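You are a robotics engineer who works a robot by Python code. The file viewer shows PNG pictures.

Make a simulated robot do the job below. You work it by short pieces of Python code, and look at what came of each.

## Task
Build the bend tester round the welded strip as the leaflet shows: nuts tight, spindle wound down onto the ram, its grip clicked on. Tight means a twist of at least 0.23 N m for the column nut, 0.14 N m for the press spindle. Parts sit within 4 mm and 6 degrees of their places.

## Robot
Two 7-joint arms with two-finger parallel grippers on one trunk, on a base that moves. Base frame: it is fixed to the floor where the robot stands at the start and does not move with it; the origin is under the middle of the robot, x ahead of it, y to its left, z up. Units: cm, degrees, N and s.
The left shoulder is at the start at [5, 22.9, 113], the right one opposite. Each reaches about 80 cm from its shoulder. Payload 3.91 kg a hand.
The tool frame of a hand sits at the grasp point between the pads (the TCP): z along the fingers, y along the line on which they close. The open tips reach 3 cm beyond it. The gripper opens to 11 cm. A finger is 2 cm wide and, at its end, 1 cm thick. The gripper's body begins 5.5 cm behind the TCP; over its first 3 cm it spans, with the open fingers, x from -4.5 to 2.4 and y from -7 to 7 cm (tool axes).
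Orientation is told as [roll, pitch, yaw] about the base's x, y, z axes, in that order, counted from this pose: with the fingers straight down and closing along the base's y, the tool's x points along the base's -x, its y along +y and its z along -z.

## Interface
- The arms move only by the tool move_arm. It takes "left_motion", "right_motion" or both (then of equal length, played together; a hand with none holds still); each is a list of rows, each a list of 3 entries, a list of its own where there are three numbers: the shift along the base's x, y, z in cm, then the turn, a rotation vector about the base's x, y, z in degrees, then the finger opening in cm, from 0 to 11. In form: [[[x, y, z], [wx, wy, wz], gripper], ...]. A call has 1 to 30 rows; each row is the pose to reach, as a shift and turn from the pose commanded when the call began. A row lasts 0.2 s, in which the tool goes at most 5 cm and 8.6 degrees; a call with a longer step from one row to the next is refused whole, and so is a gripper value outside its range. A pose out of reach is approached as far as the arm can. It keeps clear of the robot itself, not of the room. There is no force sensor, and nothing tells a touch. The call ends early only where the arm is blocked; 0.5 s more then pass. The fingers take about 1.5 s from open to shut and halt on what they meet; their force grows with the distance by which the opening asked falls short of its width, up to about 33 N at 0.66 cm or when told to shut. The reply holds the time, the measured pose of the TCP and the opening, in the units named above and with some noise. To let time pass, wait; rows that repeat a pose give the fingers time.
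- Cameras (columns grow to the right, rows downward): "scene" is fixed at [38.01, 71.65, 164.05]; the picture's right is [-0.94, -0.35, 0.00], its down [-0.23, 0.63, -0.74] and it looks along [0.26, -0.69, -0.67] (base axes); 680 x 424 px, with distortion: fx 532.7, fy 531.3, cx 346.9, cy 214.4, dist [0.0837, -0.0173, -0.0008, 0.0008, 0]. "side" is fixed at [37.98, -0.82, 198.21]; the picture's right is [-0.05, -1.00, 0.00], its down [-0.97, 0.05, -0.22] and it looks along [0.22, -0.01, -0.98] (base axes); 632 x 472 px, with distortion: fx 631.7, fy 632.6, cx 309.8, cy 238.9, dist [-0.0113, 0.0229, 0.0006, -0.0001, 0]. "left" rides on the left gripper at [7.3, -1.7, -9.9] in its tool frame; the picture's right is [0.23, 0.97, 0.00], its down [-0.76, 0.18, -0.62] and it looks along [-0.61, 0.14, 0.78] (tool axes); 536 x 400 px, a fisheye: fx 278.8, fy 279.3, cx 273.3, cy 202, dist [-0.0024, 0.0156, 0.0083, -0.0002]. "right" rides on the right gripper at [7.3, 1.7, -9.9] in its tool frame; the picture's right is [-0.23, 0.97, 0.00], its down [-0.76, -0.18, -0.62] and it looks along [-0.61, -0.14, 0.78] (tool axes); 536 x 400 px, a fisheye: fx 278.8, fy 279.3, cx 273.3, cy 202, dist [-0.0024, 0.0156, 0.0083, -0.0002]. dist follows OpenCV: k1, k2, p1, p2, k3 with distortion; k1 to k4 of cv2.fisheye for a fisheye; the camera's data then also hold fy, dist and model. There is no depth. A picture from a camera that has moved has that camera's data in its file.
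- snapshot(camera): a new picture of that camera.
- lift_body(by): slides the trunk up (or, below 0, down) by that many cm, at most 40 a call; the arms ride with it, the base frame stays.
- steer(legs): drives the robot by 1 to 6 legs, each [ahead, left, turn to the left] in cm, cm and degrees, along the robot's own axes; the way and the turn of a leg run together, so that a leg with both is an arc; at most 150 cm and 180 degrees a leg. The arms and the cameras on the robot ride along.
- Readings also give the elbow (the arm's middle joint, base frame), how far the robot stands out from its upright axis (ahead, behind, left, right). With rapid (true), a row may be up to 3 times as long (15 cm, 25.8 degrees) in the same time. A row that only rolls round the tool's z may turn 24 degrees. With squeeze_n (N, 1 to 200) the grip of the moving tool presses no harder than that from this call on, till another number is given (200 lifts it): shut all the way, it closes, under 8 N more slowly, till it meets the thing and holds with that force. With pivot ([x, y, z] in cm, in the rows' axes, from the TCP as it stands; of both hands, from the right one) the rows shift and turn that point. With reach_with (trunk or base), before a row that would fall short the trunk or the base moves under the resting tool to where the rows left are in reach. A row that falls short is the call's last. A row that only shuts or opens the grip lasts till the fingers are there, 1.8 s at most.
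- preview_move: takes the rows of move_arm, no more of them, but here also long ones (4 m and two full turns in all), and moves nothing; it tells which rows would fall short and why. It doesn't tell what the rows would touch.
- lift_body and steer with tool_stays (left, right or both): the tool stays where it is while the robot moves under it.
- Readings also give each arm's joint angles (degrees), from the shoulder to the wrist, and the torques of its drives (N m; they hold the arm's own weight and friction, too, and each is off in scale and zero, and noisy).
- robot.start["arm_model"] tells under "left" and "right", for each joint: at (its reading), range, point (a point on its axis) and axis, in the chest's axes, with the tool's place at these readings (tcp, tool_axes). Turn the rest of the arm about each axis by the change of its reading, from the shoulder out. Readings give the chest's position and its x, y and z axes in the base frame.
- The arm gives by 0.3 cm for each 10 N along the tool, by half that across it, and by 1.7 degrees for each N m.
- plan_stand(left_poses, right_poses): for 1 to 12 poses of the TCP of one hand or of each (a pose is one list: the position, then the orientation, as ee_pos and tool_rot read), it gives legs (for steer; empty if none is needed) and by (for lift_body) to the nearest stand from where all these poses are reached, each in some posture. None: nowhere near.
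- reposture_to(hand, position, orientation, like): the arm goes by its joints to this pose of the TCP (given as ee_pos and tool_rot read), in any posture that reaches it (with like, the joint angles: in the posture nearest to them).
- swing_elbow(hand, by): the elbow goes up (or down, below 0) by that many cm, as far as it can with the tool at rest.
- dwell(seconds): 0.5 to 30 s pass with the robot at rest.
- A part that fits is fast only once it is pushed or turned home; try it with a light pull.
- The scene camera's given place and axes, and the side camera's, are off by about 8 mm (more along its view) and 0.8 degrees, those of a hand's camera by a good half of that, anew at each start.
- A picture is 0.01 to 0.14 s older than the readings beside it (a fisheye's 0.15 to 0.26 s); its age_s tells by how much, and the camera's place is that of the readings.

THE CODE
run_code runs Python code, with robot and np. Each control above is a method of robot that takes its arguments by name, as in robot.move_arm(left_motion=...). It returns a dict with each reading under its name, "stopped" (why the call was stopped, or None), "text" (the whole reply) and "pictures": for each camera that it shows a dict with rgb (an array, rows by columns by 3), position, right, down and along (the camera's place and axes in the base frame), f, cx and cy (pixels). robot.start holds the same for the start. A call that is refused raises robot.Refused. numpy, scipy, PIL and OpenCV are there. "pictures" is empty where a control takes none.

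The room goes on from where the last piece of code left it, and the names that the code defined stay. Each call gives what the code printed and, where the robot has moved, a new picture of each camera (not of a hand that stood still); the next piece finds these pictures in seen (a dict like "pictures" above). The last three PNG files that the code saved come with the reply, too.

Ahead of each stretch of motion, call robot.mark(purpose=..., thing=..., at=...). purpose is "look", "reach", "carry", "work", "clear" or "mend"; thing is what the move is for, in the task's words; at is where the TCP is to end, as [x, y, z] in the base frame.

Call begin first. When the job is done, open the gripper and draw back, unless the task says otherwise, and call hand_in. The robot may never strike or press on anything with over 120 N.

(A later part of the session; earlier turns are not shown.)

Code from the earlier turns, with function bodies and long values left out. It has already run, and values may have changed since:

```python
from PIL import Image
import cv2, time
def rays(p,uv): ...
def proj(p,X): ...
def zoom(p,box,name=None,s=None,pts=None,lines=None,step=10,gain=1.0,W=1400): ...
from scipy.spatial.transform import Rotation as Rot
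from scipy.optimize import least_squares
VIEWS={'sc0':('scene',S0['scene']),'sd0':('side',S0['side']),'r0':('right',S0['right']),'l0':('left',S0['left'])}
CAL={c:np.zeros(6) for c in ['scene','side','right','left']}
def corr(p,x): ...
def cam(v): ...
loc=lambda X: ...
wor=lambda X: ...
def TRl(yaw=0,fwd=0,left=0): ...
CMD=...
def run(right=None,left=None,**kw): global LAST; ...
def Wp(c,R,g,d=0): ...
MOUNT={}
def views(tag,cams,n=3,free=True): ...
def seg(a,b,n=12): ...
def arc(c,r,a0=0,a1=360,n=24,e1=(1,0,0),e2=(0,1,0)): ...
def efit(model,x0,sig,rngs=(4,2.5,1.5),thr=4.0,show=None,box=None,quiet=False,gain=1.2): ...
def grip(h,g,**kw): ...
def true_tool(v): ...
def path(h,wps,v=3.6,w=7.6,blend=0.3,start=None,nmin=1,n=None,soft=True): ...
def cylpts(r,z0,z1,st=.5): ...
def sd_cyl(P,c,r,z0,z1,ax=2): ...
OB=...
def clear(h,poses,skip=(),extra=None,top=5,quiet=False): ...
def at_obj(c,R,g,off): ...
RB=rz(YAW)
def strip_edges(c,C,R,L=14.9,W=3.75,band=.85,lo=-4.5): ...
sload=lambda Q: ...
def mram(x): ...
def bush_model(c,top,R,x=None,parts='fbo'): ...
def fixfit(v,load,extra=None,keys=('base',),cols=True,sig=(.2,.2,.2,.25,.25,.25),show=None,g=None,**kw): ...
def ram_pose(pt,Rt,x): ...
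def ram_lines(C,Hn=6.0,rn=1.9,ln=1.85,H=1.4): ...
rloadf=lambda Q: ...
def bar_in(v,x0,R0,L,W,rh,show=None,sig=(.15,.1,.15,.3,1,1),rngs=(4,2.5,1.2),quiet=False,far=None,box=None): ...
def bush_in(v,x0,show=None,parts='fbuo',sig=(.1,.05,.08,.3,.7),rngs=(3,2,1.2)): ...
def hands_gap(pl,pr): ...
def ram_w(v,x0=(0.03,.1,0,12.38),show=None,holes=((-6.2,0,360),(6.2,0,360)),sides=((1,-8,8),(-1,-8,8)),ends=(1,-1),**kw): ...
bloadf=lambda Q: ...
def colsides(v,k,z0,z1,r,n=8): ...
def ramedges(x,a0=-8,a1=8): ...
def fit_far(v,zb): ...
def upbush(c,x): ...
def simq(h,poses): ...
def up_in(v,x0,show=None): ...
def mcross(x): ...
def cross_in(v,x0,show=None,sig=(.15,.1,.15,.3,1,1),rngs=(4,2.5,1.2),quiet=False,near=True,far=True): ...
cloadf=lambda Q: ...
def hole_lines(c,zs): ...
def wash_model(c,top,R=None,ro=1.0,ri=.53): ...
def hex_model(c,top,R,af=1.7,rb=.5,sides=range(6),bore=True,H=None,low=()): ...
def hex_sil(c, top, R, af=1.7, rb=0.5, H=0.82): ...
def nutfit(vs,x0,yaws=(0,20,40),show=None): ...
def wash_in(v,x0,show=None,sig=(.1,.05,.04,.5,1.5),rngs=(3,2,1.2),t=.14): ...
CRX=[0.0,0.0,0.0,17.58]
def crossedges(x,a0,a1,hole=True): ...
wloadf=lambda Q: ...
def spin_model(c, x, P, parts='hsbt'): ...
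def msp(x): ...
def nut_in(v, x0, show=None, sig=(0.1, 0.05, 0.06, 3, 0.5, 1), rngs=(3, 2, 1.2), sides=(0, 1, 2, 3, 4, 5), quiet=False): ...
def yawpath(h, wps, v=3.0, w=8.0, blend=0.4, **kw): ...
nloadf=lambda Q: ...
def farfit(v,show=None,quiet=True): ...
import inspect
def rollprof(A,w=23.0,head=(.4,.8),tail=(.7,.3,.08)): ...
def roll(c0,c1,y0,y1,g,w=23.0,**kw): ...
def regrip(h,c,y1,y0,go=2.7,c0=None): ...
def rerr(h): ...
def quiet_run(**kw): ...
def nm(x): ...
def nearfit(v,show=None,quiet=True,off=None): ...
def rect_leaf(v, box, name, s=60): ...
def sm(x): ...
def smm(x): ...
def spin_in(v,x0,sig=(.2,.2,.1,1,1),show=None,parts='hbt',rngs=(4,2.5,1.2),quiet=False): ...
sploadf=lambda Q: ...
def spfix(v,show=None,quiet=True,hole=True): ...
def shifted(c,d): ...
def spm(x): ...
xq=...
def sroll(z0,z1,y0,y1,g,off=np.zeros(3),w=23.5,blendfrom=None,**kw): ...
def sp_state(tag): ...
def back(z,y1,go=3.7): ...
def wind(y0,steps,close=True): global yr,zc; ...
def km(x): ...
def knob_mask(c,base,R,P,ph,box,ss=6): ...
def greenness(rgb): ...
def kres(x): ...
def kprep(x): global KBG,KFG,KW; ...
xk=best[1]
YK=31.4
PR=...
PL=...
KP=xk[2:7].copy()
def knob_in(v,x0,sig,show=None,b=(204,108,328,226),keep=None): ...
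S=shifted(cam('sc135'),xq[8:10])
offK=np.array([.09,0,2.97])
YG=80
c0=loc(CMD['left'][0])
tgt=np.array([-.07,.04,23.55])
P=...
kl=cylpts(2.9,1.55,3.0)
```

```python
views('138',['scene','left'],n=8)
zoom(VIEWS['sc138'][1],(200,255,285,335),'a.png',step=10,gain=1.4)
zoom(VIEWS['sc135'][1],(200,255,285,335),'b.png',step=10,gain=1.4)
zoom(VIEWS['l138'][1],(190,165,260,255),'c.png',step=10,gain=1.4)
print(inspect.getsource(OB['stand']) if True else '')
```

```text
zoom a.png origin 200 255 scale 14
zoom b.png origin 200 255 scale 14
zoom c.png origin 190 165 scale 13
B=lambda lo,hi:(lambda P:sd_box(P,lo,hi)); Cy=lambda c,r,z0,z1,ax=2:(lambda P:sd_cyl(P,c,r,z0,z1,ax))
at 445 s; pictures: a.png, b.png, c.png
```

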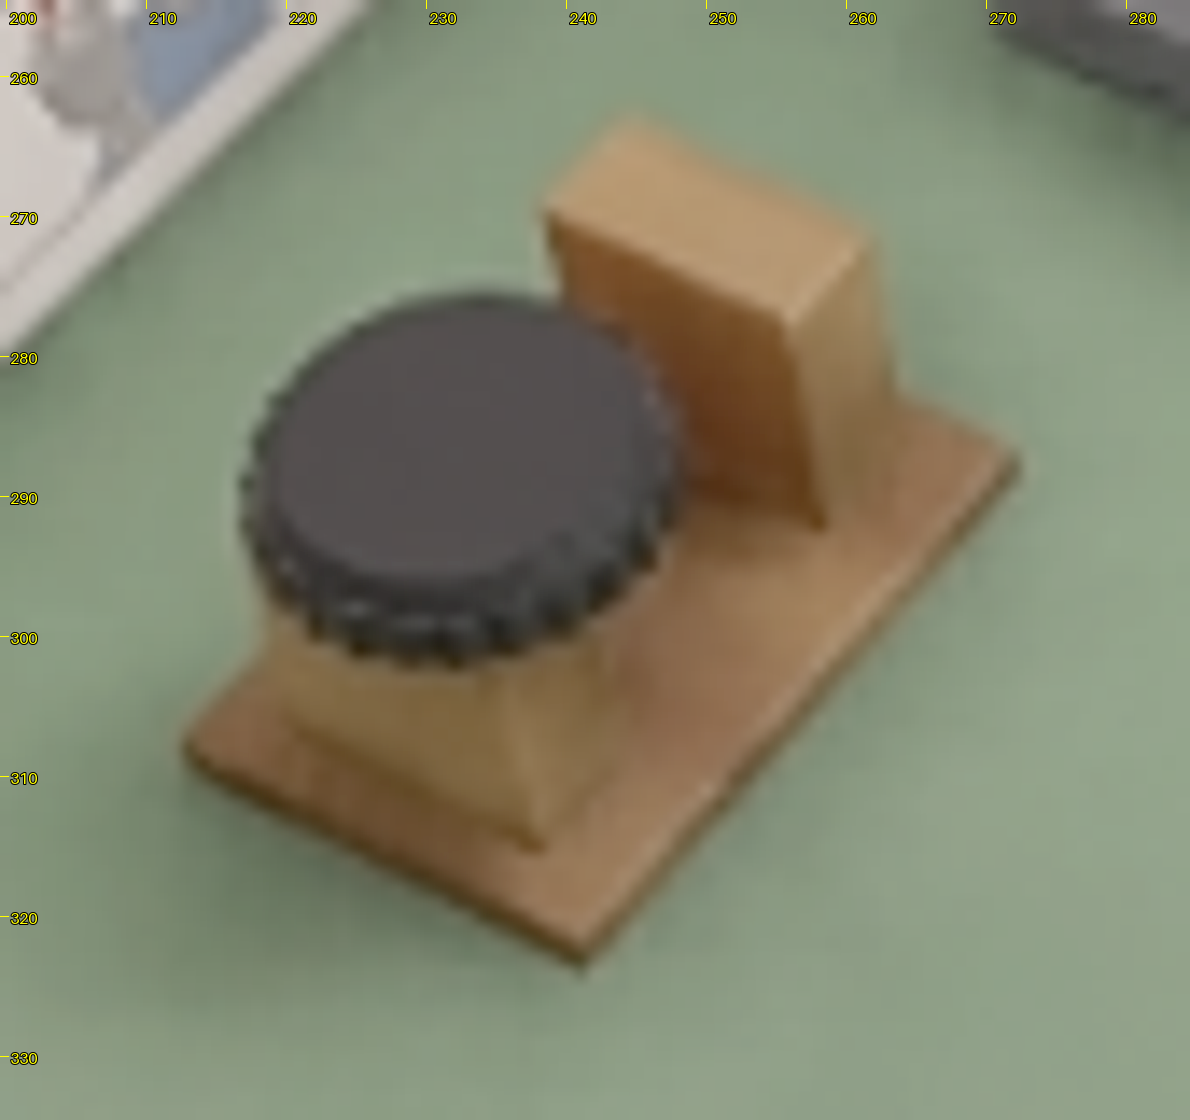

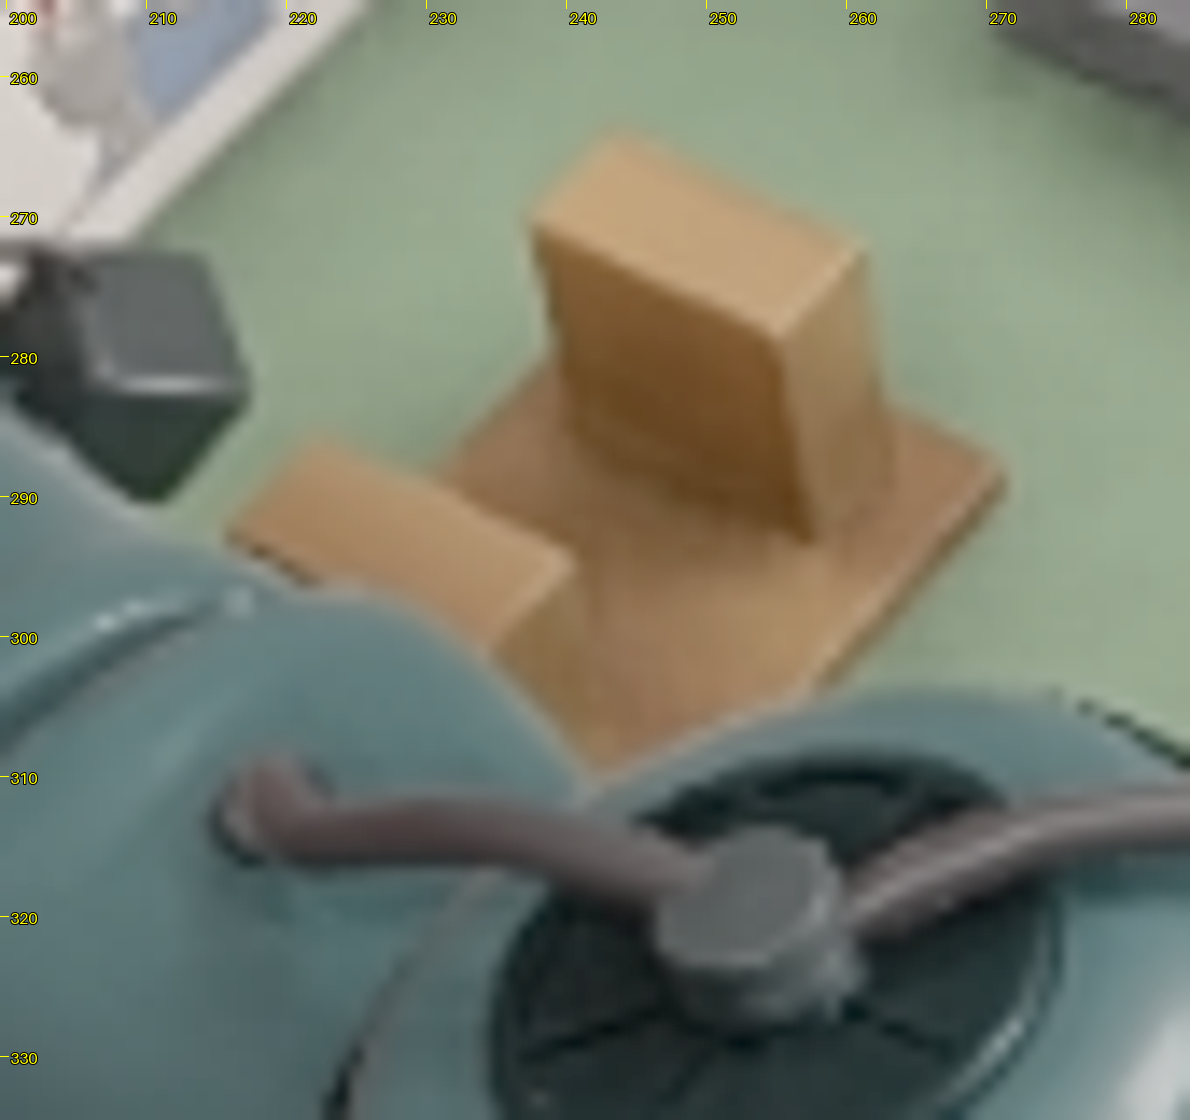

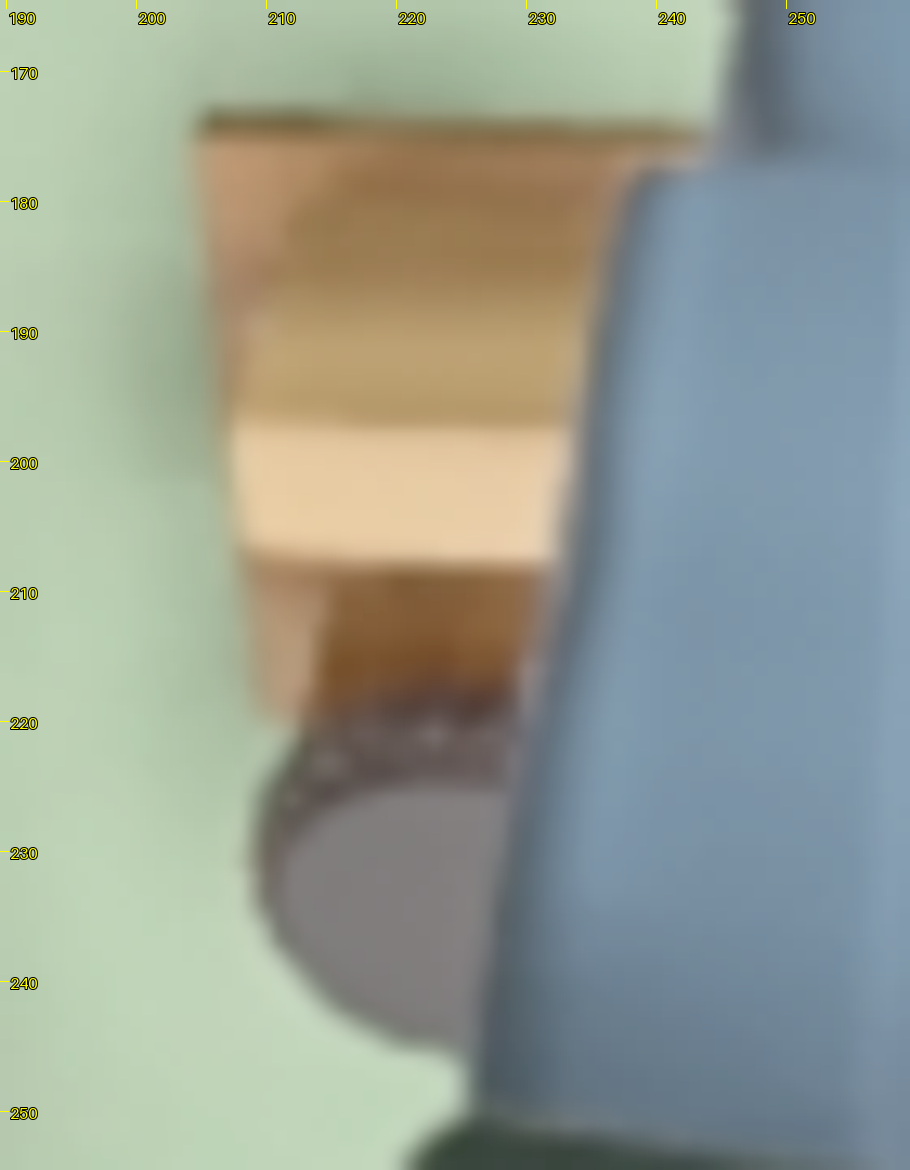

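```python
def ktop(c,x,a0=0,a1=360,n=24): return (c,)+arc(wor([x[0],x[1],x[2]+1.39]),2.47,a0,a1,n,RB[:,0],RB[:,1])
S=cam('sc138')
o=S['position']; D=rays(S,np.array([[232.3,285.8]]))[0]; t=(wor([0,0,5.19])[2]-o[2])/D[2]; print(loc(o+t*D))
x0=np.r_[loc(o+t*D)[:2],3.8]
xk2=efit(lambda x:[ktop(S,x),ktop(cam('l138'),x,-90,70,10)],x0,[.4,.4,.15],rngs=(3,2,1.2),thr=2,show=['a.png','b.png'],gain=1.6)
# check of the same fit on the table, where the knob's place is known
print(efit(lambda x:[ktop(cam('sc133'),x)],[11.19,36.36,-1.83],[.4,.4,.01],rngs=(3,2,1.2),thr=2,quiet=True))
c0=loc(CMD['left'][0]); YG=90
P=path('left',[Wp(c0+[.3,3,1.2],TRl(81),3),Wp([xk2[0]-1,xk2[1]-6,22],TRl(87),7.6),Wp([xk2[0],xk2[1],14],TRl(90),7.6),Wp([xk2[0],xk2[1],9.6],TRl(90),7.6)],v=3.6,blend=.45)
print(len(P)); simq('left',P); clear('left',P,skip=('grip','spin'),top=6)
```

```text
[ 5.82 24.94  5.19]
fit [ 6.055 24.761  3.638] +- [0.038 0.027 0.033]
 edges [(21, -0.06), (9, 0.12)]
zoom None origin 203 260 scale 18
zoom None origin 195 210 scale 18
[11.01 36.15 -1.83]
14
0 [112.  14. -92.  83. -70.  96. -30.] 0.0 19
4 [ 114.   31. -102.   89.  -69.   91.  -39.] 0.0 24
8 [ 105.   43. -104.   88.  -79.   87.  -47.] 0.0 28
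12 [  94.   45. -100.   88.  -87.   83.  -48.] 0.0 32
13 [ 94.  45. -99.  88. -87.  83. -48.] 0.0 32
clearance ['finger-spinH 1.09 @0', 'finger-stand 2.94 @13', 'finger-cross 6.49 @0', 'finger-studN 6.56 @0', 'finger-nutN 6.63 @0', 'finger-studF 6.64 @1']
at 445 s; pictures: a.png, b.png
```

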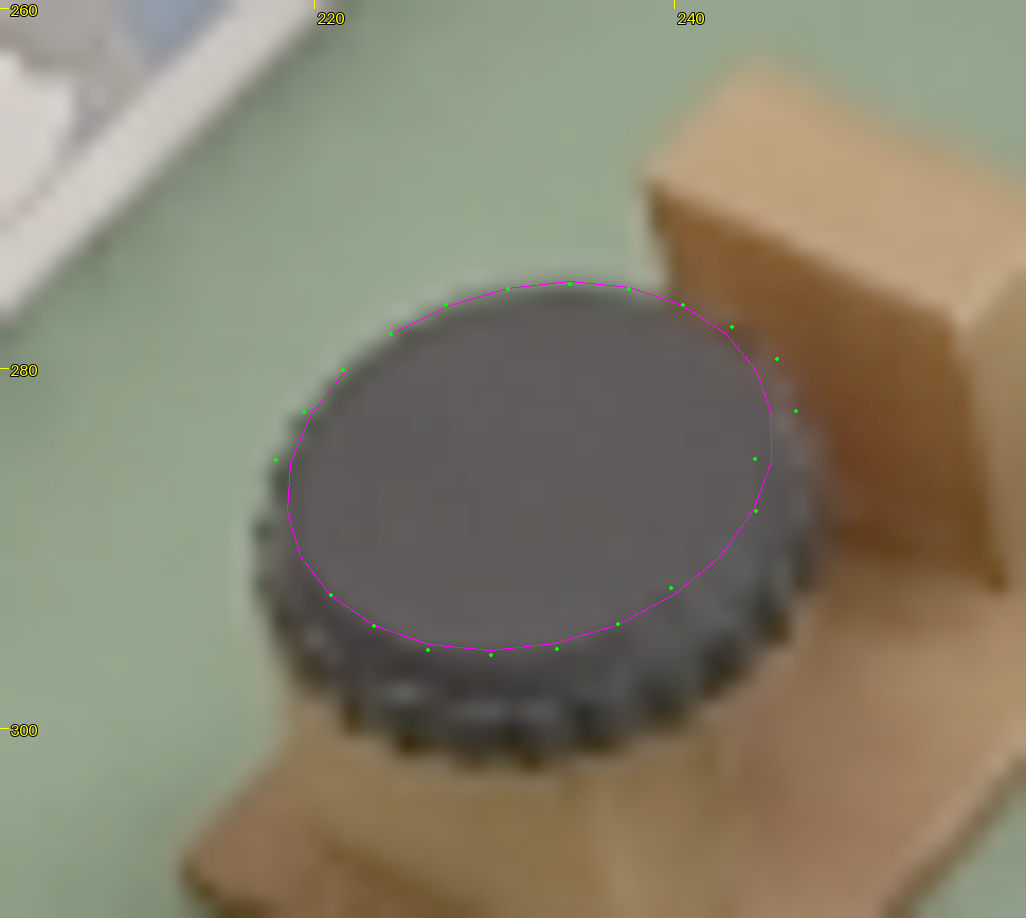

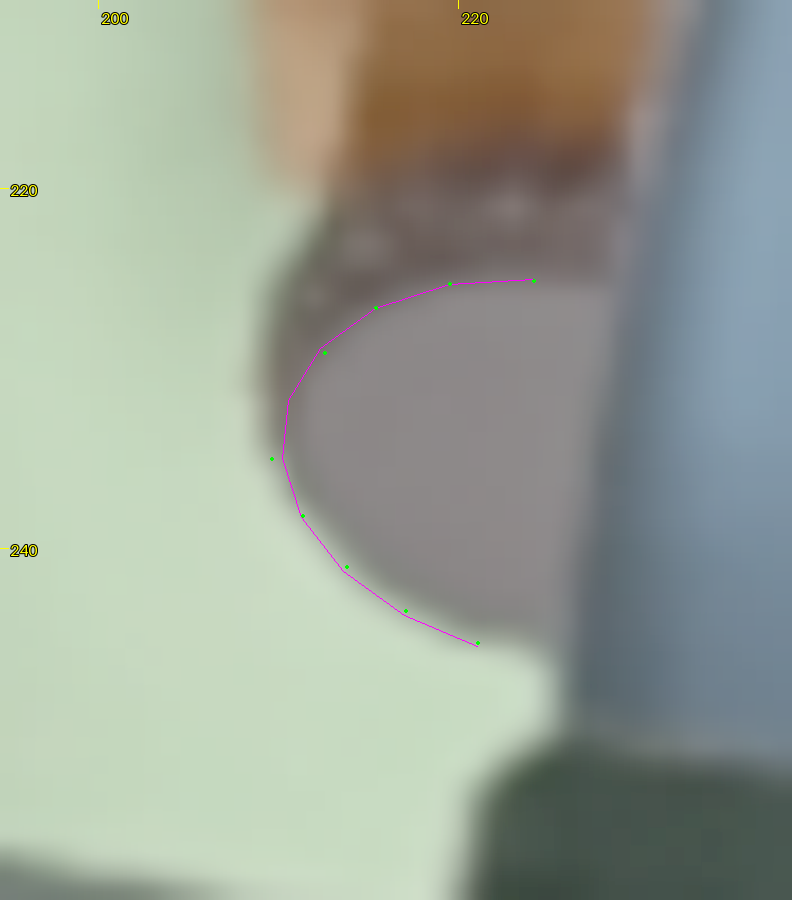

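```python
kc=np.array([6.1,24.95])
P=path('left',[Wp(c0+[.3,3,1.2],TRl(81),3),Wp([kc[0]-1,kc[1]-6,22],TRl(87),7.6),Wp([kc[0],kc[1],14],TRl(90),7.6),Wp([kc[0],kc[1],9.3],TRl(90),7.6)],v=3.6,blend=.45)
robot.mark(purpose='mend',thing='grip',at=[float(a) for a in wor([kc[0],kc[1],4.7])])
r=run(left=P)
views('139',['left','scene'],n=5)
zoom(VIEWS['l139'][1],(170,40,360,240),'a.png',step=20,gain=1.5)
```

```text
left loc [ 6.2  24.98  9.23] err [ 0.1   0.03 -0.07] rot err [ 0.2  -0.4  -0.05] grip 7.55 q [90.7, 45.5, -95.7, 87.8, -89.7, 84.7, -47.9] tau [11.82, -1.11, 6.02, -0.1, 0.1, -0.15, -0.06] t 447.7
zoom a.png origin 170 40 scale 5
at 448 s; pictures: scene, left, side, a.png
```

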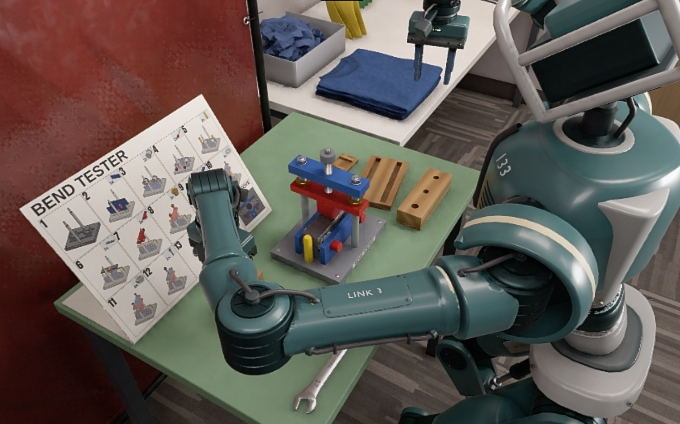

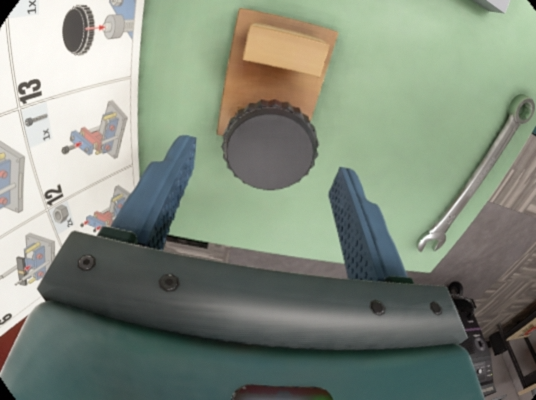

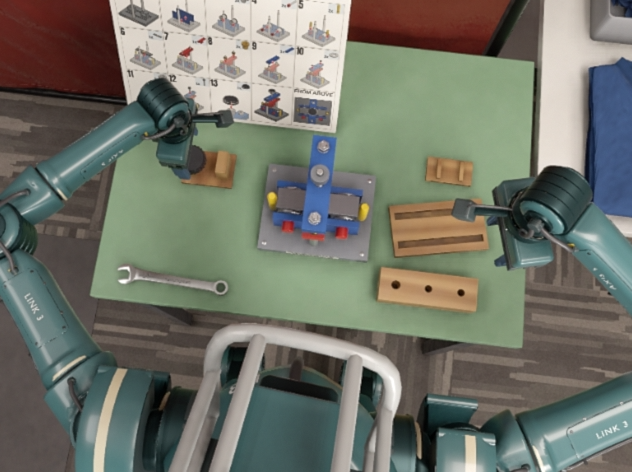

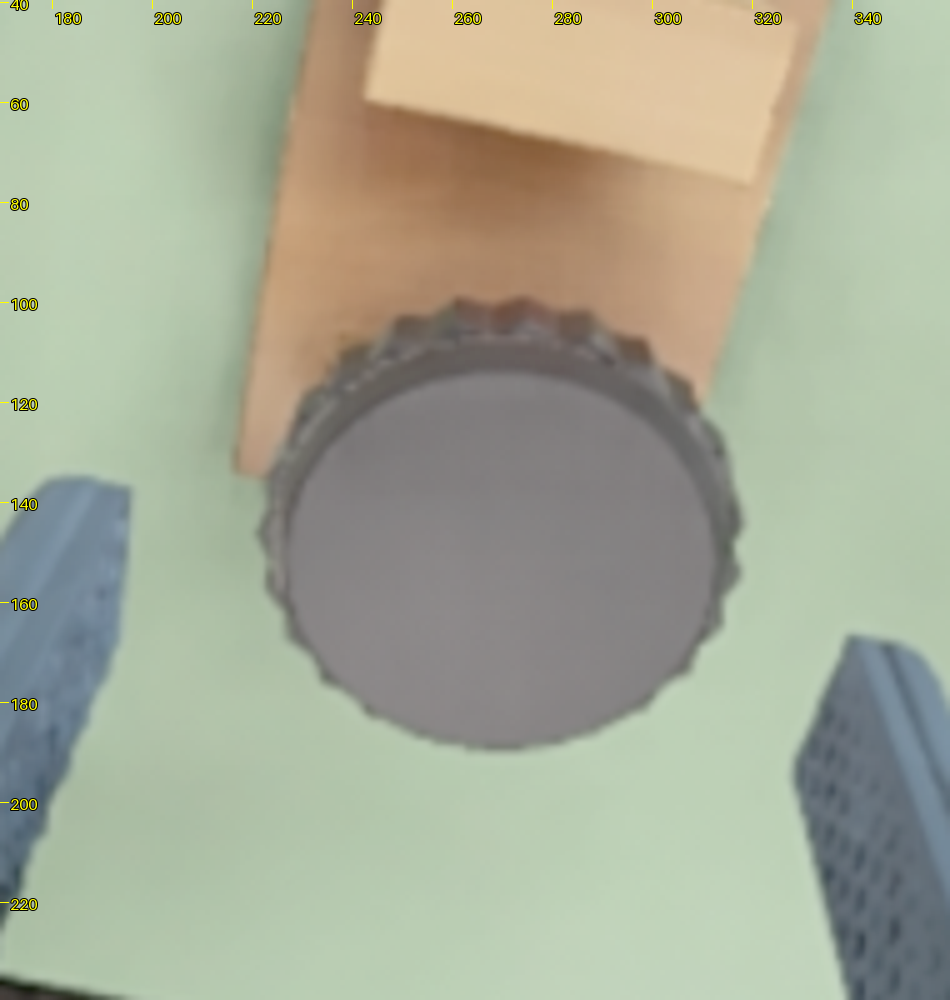

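```python
best=None
xc=knob_in('l139',[-.1,.25,5.5,0,0,7.5],[.4,.4,.3,.3,.3,6],show='a.png',b=(212,90,328,198))
pt,Rt=true_tool('l139'); print('tool',loc(pt),loc(pt)-loc(CMD['left'][0]),'knob',loc(pt+Rt@xc[:3]))
c=cam('l139')
for uv in([243,59.5],[320,76.5]):
    D=rays(c,np.array([uv]))[0]; t=(wor([0,0,3.75])[2]-c['position'][2])/D[2]; print(loc(c['position']+t*D))
```

```text
knob base in tool [ 0.025  0.179  5.705 -0.083 -0.126  7.563]
zoom a.png origin 180 90 scale 7
tool [ 6.19 24.98  9.28] [ 0.09  0.03 -0.02] knob [ 6.06 24.98  3.57]
[ 8.64 20.2   3.75]
[ 4.34 20.13  3.75]
at 448 s; pictures: a.png
```

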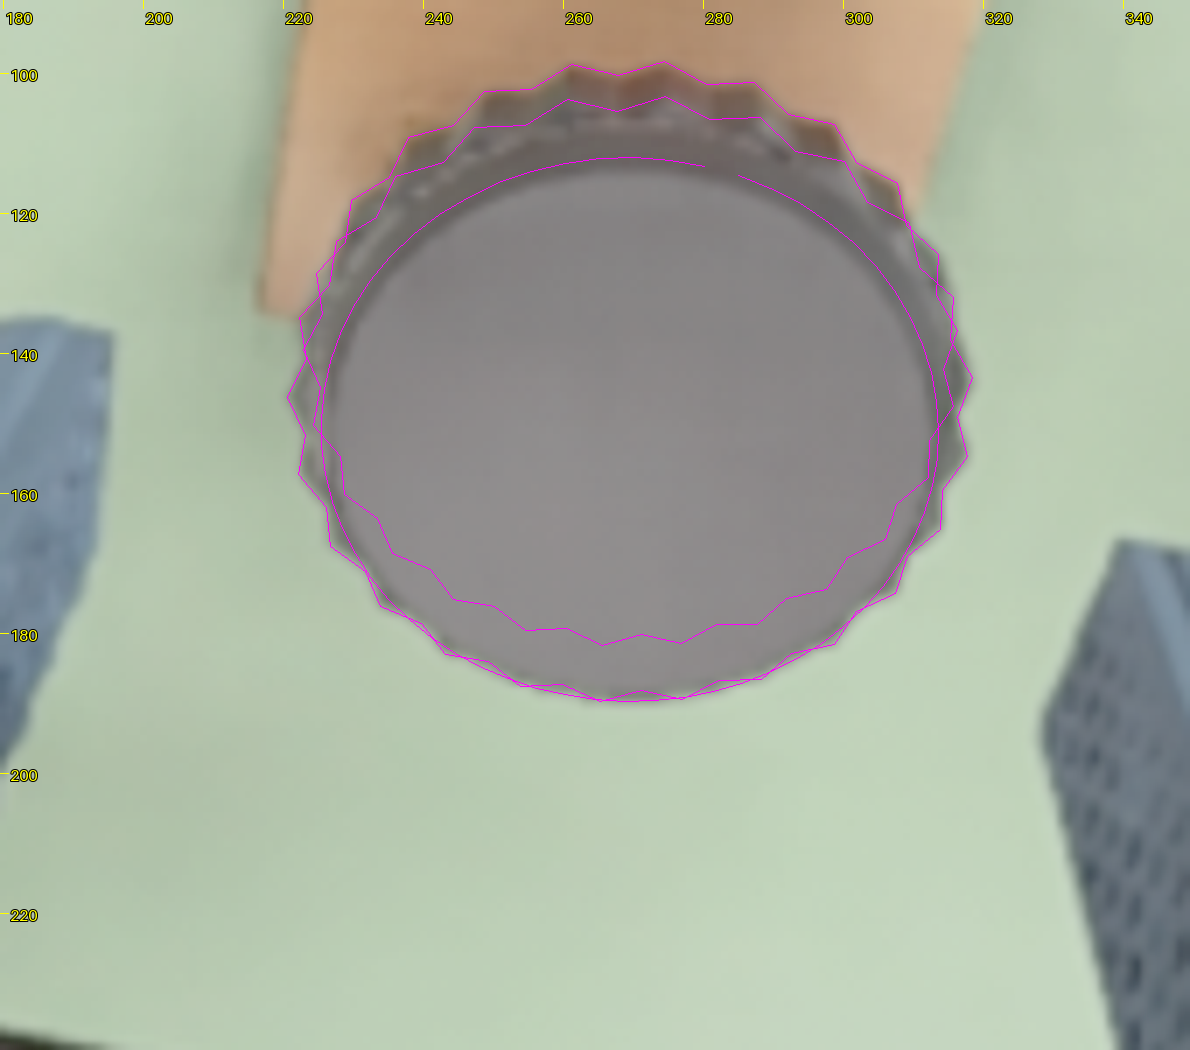

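```python
P=path('left',[Wp([5.96,24.96,4.45],TRl(90),7.3)],v=1.5); P+=[(P[-1][0],P[-1][1],0)]
r=run(left=P)
views('140',['left'],n=4,free=False)
xb=knob_in('l140',[0,0,.85,0,0,7.5],[.3,.3,.1,.5,.5,5],show='a.png',b=(196,118,338,250))
```

```text
left loc [ 6.15 24.86  4.35] err [ 0.19 -0.1  -0.1 ] rot err [ 0.2  -0.3  -0.04] grip 5.56 q [85.7, 44.9, -97.2, 86.6, -92.8, 79.5, -48.0] tau [12.22, -0.43, 5.93, 0.33, 0.1, -0.08, -0.04] t 450.2
knob base in tool [ 0.03   0.011  0.777 -0.695 -0.269  7.828]
zoom a.png origin 180 90 scale 7
at 450 s; pictures: scene, left, side, a.png
```

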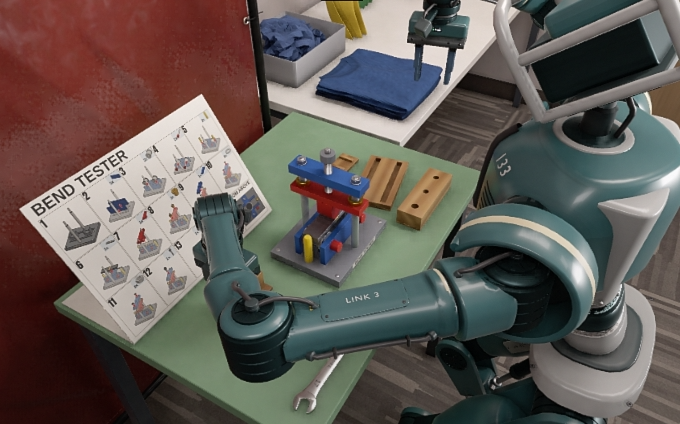

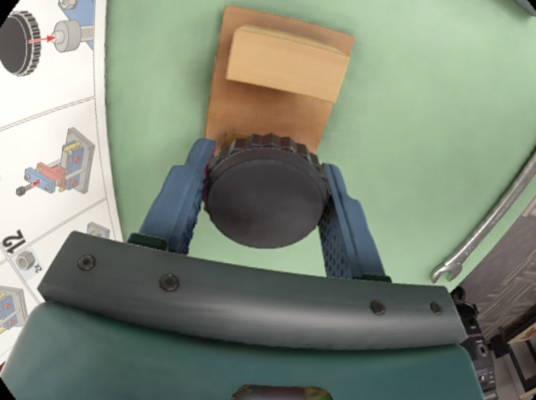

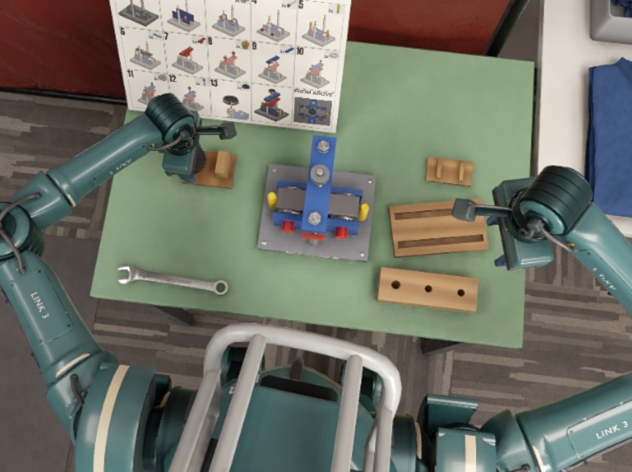

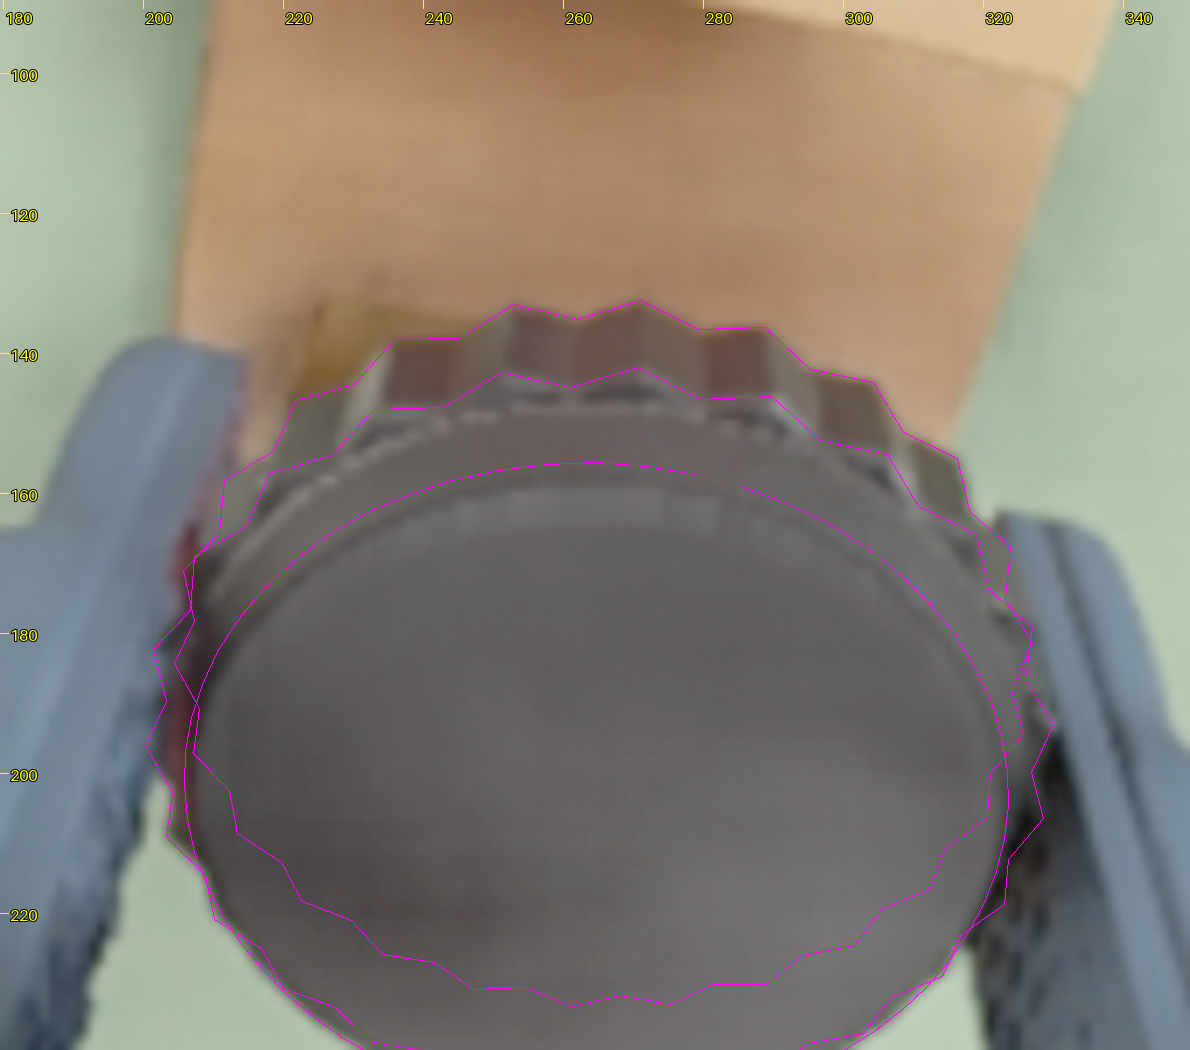

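```python
c0=loc(CMD['left'][0])
P=path('left',[Wp(c0+[0,0,3],TRl(90),0),Wp(c0+[-.5,-2,6],TRl(89),0)],v=1.6,blend=.4)
r=run(left=P)
views('141',['left'],n=4,free=False)
xb2=knob_in('l141',xb,[.3,.3,.2,1.5,1.5,5],show='a.png',b=(196,118,338,250))
A=VIEWS['l140'][1]['rgb']; B_=VIEWS['l141'][1]['rgb']
Image.fromarray(np.concatenate([A[115:260,185:345],B_[115:260,185:345]],1)).resize((1280,580),Image.BICUBIC).point(lambda v:255*(v/255)**.65).save('b.png')
```

```text
left loc [ 5.47 22.89 10.43] err [ 0.01 -0.07 -0.02] rot err [-0.1  -0.1  -0.14] grip 5.56 q [92.4, 44.1, -96.3, 89.7, -88.3, 85.4, -45.7] tau [12.65, -0.7, 6.38, -0.12, 0.18, -0.02, -0.02] t 452.2
knob base in tool [ 0.039  0.016  0.769 -0.17  -0.264  7.735]
zoom a.png origin 180 90 scale 7
at 452 s; pictures: scene, left, side, a.png, b.png
```

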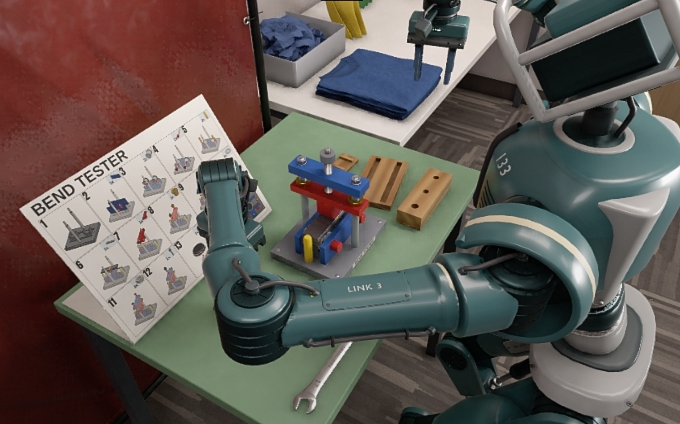

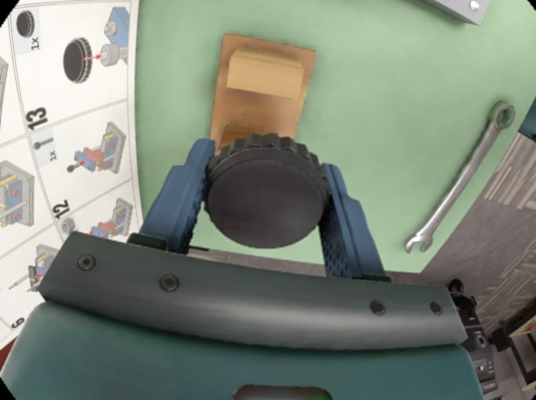

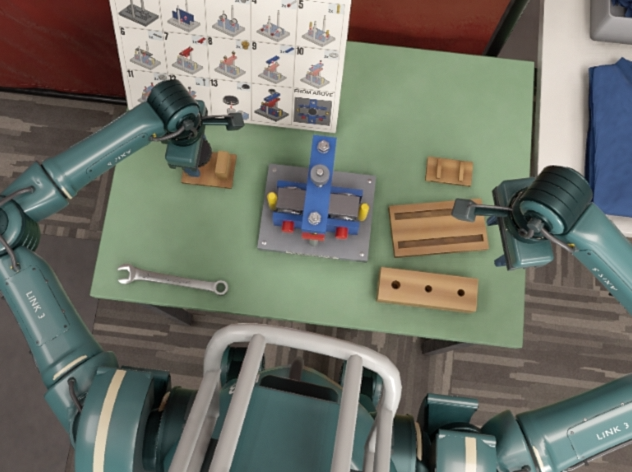

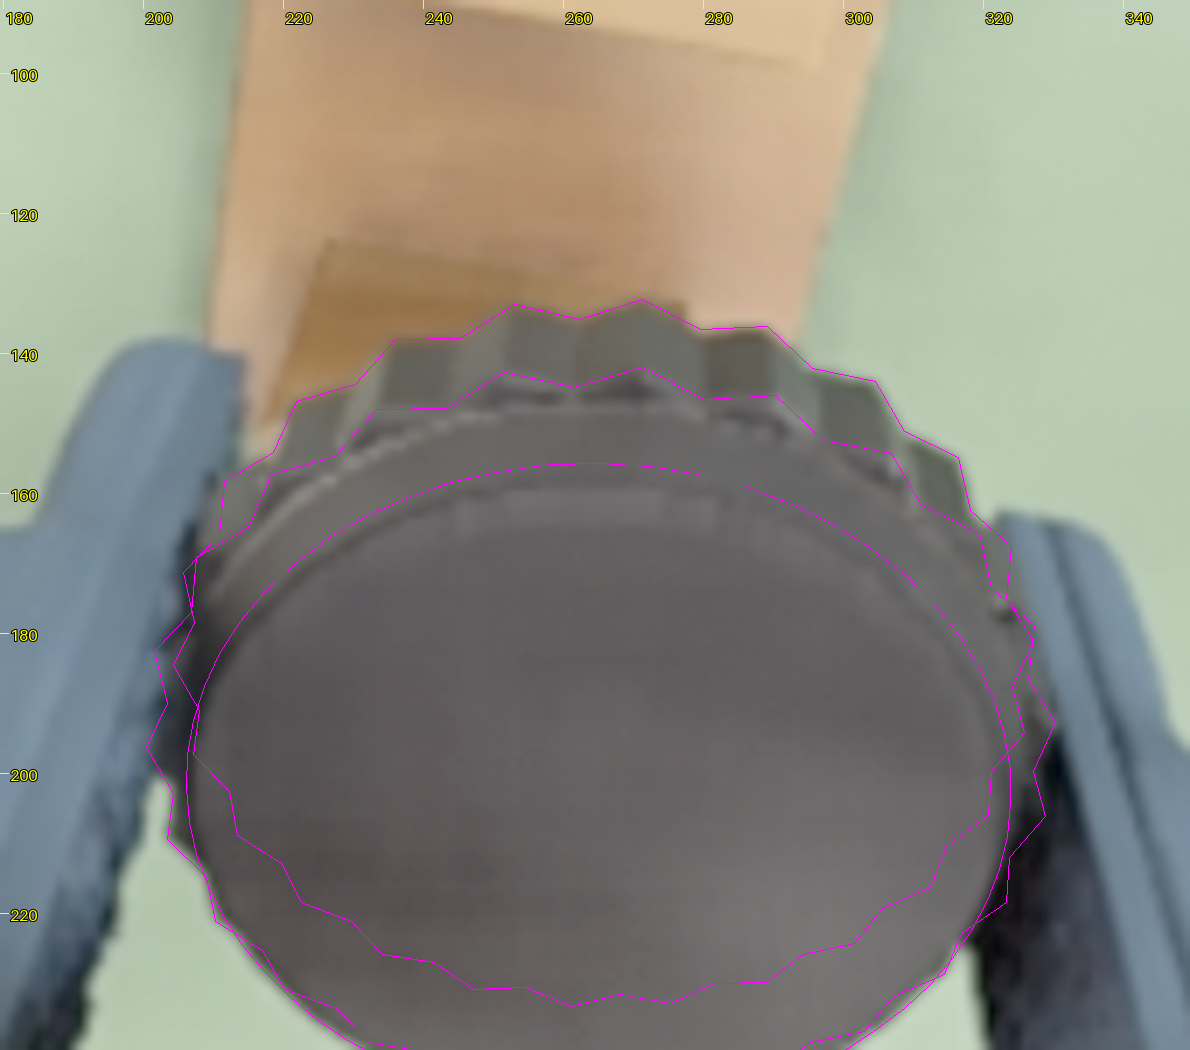

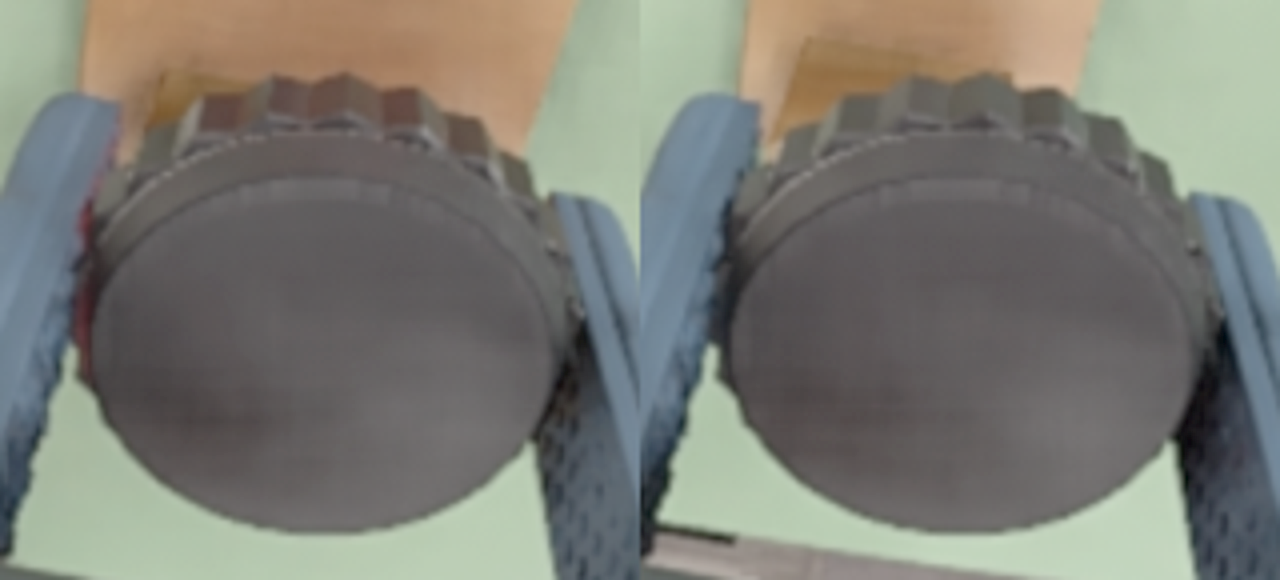

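```python
cT=dict(corr(MOUNT['left'],CAL['left']),rgb=VIEWS['l137'][1]['rgb'])
def hm(x):
    top=np.array(x[:3]); e1,e2,ax=np.diag([1,-1,-1.]).T
    return [(cT,)+arc(top,1.5,-105,120,20,e1,e2),(cT,)+arc(top-1.6*ax,1.5,-45,70,10,e1,e2),(cT,)+arc(top,.58,-30,50,5,e1,e2)]
xh=efit(hm,[0,0,4.3],[.3,.3,.1],rngs=(4,2,1.2),thr=2,show=['a.png'])
c137=tgt-TRl(80)@offK; print('cmd then',c137,'head top as seen from the command',c137+TRl(80)@xh)
def kfix(v,load,g=None,show=None,quiet=True):
    ex=[seg([-7.8,-2,17.58],[7.8,-2,17.58],20),seg([-7.8,2,17.58],[-5.5,2,17.58],5),seg([5.5,2,17.58],[7.8,2,17.58],5)] if g==0 else [seg([-7.8,-2,17.58],[-3.5,-2,17.58],8),seg([3.5,-2,17.58],[7.8,-2,17.58],8)]
    ex+=[seg([s*CE,-1.7,17.58],[s*CE,1.,17.58],6) for s in(-1,1)]
    return fixfit(v,load,cols=False,extra=ex,rngs=(5,3,1.5),show=show,quiet=quiet,g=g)
print(CRX)
CE=8.2
pt,Rt=kfix('l137',lambda Q:sd_cyl(Q,(0,0),1.6,3,9),g=0,show=['b.png'],quiet=False); print(loc(pt),'head top',loc(pt+Rt@xh))
```

```text
fit [ 0.02  -0.017  4.447] +- [0.034 0.011 0.078]
 edges [(20, -0.11), (10, 0.04), (5, -0.07)]
zoom None origin 225 103 scale 12
cmd then [-0.05  0.13 26.52] head top as seen from the command [-0.04  0.11 22.07]
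[0.0, 0.0, 0.0, 17.58]
fit [ 0.104  0.027 -0.086 -0.198 -0.182  0.047] +- [0.037 0.08  0.033 0.236 0.085 0.051]
 edges [(13, -0.05), (12, 0.06), (20, 0.09), (5, -0.19), (5, -0.13), (6, 0.03), (6, -0.1)]
zoom None origin 141 0 scale 4
l137 tool loc [-0.06  0.02 26.59] vs cmd [ -5.52 -22.94  16.14] rot [ 0.37 -0.32 -9.26]
[-0.06  0.02 26.59] head top [-0.02  0.02 22.14]
at 452 s; pictures: a.png, b.png
```

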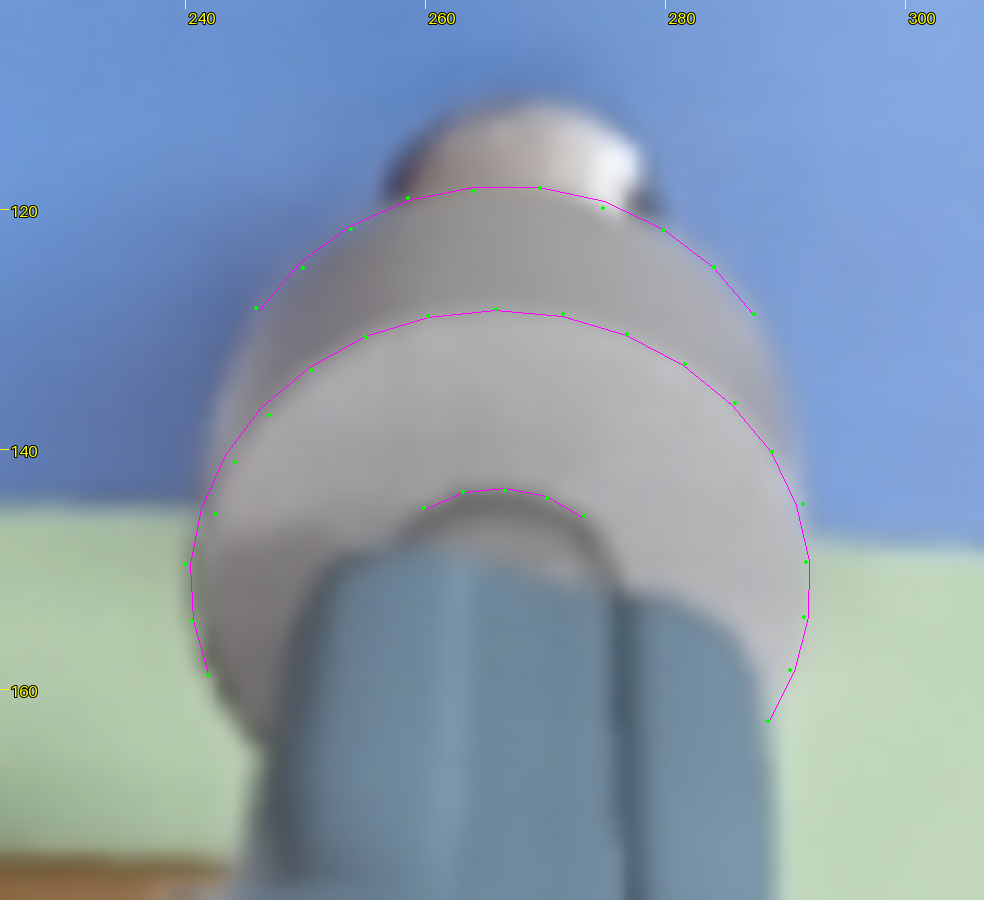

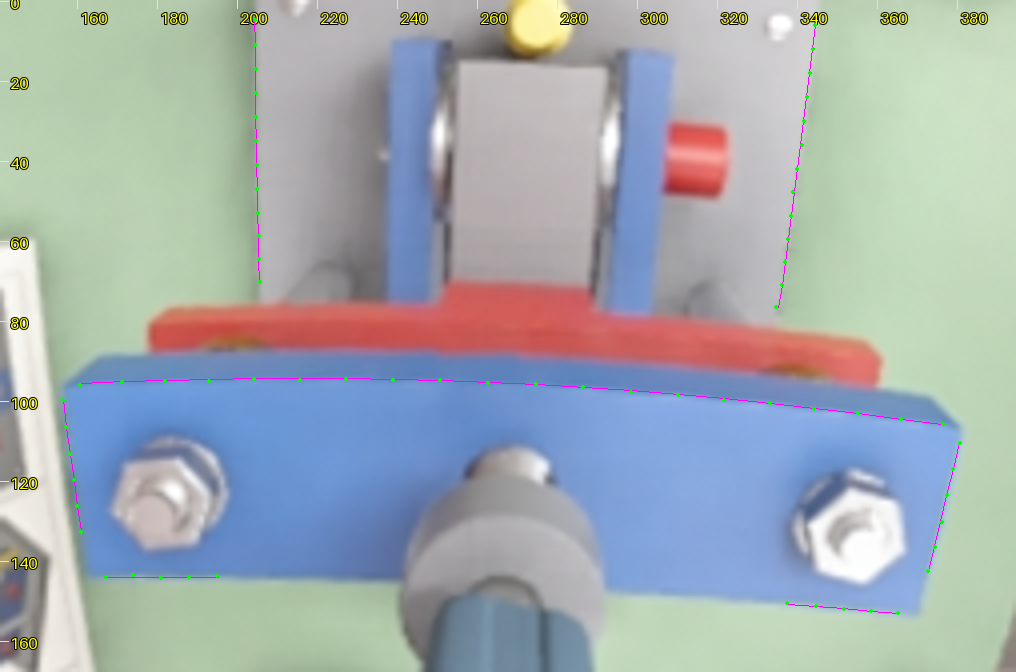

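```python
offK=np.array([.04,.01,.77]); tgt=np.array([-.04,.11,23.4]); c0=loc(CMD['left'][0])
P=path('left',[Wp([3.5,16,21],TRl(86),0),Wp([.8,4,27.6],TRl(81),0),at_obj(tgt+[0,0,2.6],TRl(80),0,offK),at_obj(tgt,TRl(80),0,offK)],v=2.2,blend=.45)
PC=[(p,R,5.6) for p,R,g in P]
print(len(P)); clear('left',PC,extra=cylpts(2.9,-.65,.8),skip=('grip','spin'),top=5)
robot.mark(purpose='carry',thing='grip',at=[float(a) for a in wor([0,0,22.9])])
r=run(left=P)
views('142',['left','scene','side'],n=4)
kloadf=lambda Q:sd_cyl(Q,(0,0),3.0,-.7,.9)
xb3=knob_in('l142',xb2,[.3,.3,.2,1.5,1.5,5],show='a.png',b=(196,118,338,250))
pt,Rt=kfix('l142',kloadf,show=['b.png'],quiet=False); print('knob base',loc(pt+Rt@xb3[:3]),loc(pt+Rt@offK))
zoom(VIEWS['sc142'][1],(285,110,375,200),'c.png',step=20,gain=1.2)
```

```text
20
clearance ['finger-spinH 1.25 @16', 'load-spinH 2.09 @19', 'finger-studN 2.93 @19', 'finger-studF 2.98 @19', 'finger-nutN 3.04 @19']
left loc [ 0.04 -0.02 24.21] err [ 0.06 -0.17  0.04] rot err [-0.17 -0.38  0.06] grip 5.56 q [104.8, 13.3, -87.6, 84.4, -76.4, 97.0, -27.8] tau [12.3, -0.34, 5.88, -0.87, 0.05, -0.13, 0.01] t 456.3
knob base in tool [ 0.079  0.002  0.711 -0.043  0.472  7.823]
zoom a.png origin 180 90 scale 7
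fit [ 0.125 -0.004  0.039 -0.03  -0.136  0.059] +- [0.033 0.062 0.025 0.209 0.083 0.052]
 edges [(13, 0.02), (12, 0.03), (8, -0.04), (8, 0.09), (6, -0.02), (6, -0.05)]
zoom None origin 129 0 scale 3
l142 tool loc [-0.05  0.08 24.19] vs cmd [-0.03 -0.07  0.02] rot [-0.03 -0.37 -0.12]
knob base [-0.06  0.   23.48] [-0.06  0.04 23.42]
zoom c.png origin 285 110 scale 13
at 456 s; pictures: scene, left, side, a.png, b.png, c.png
```

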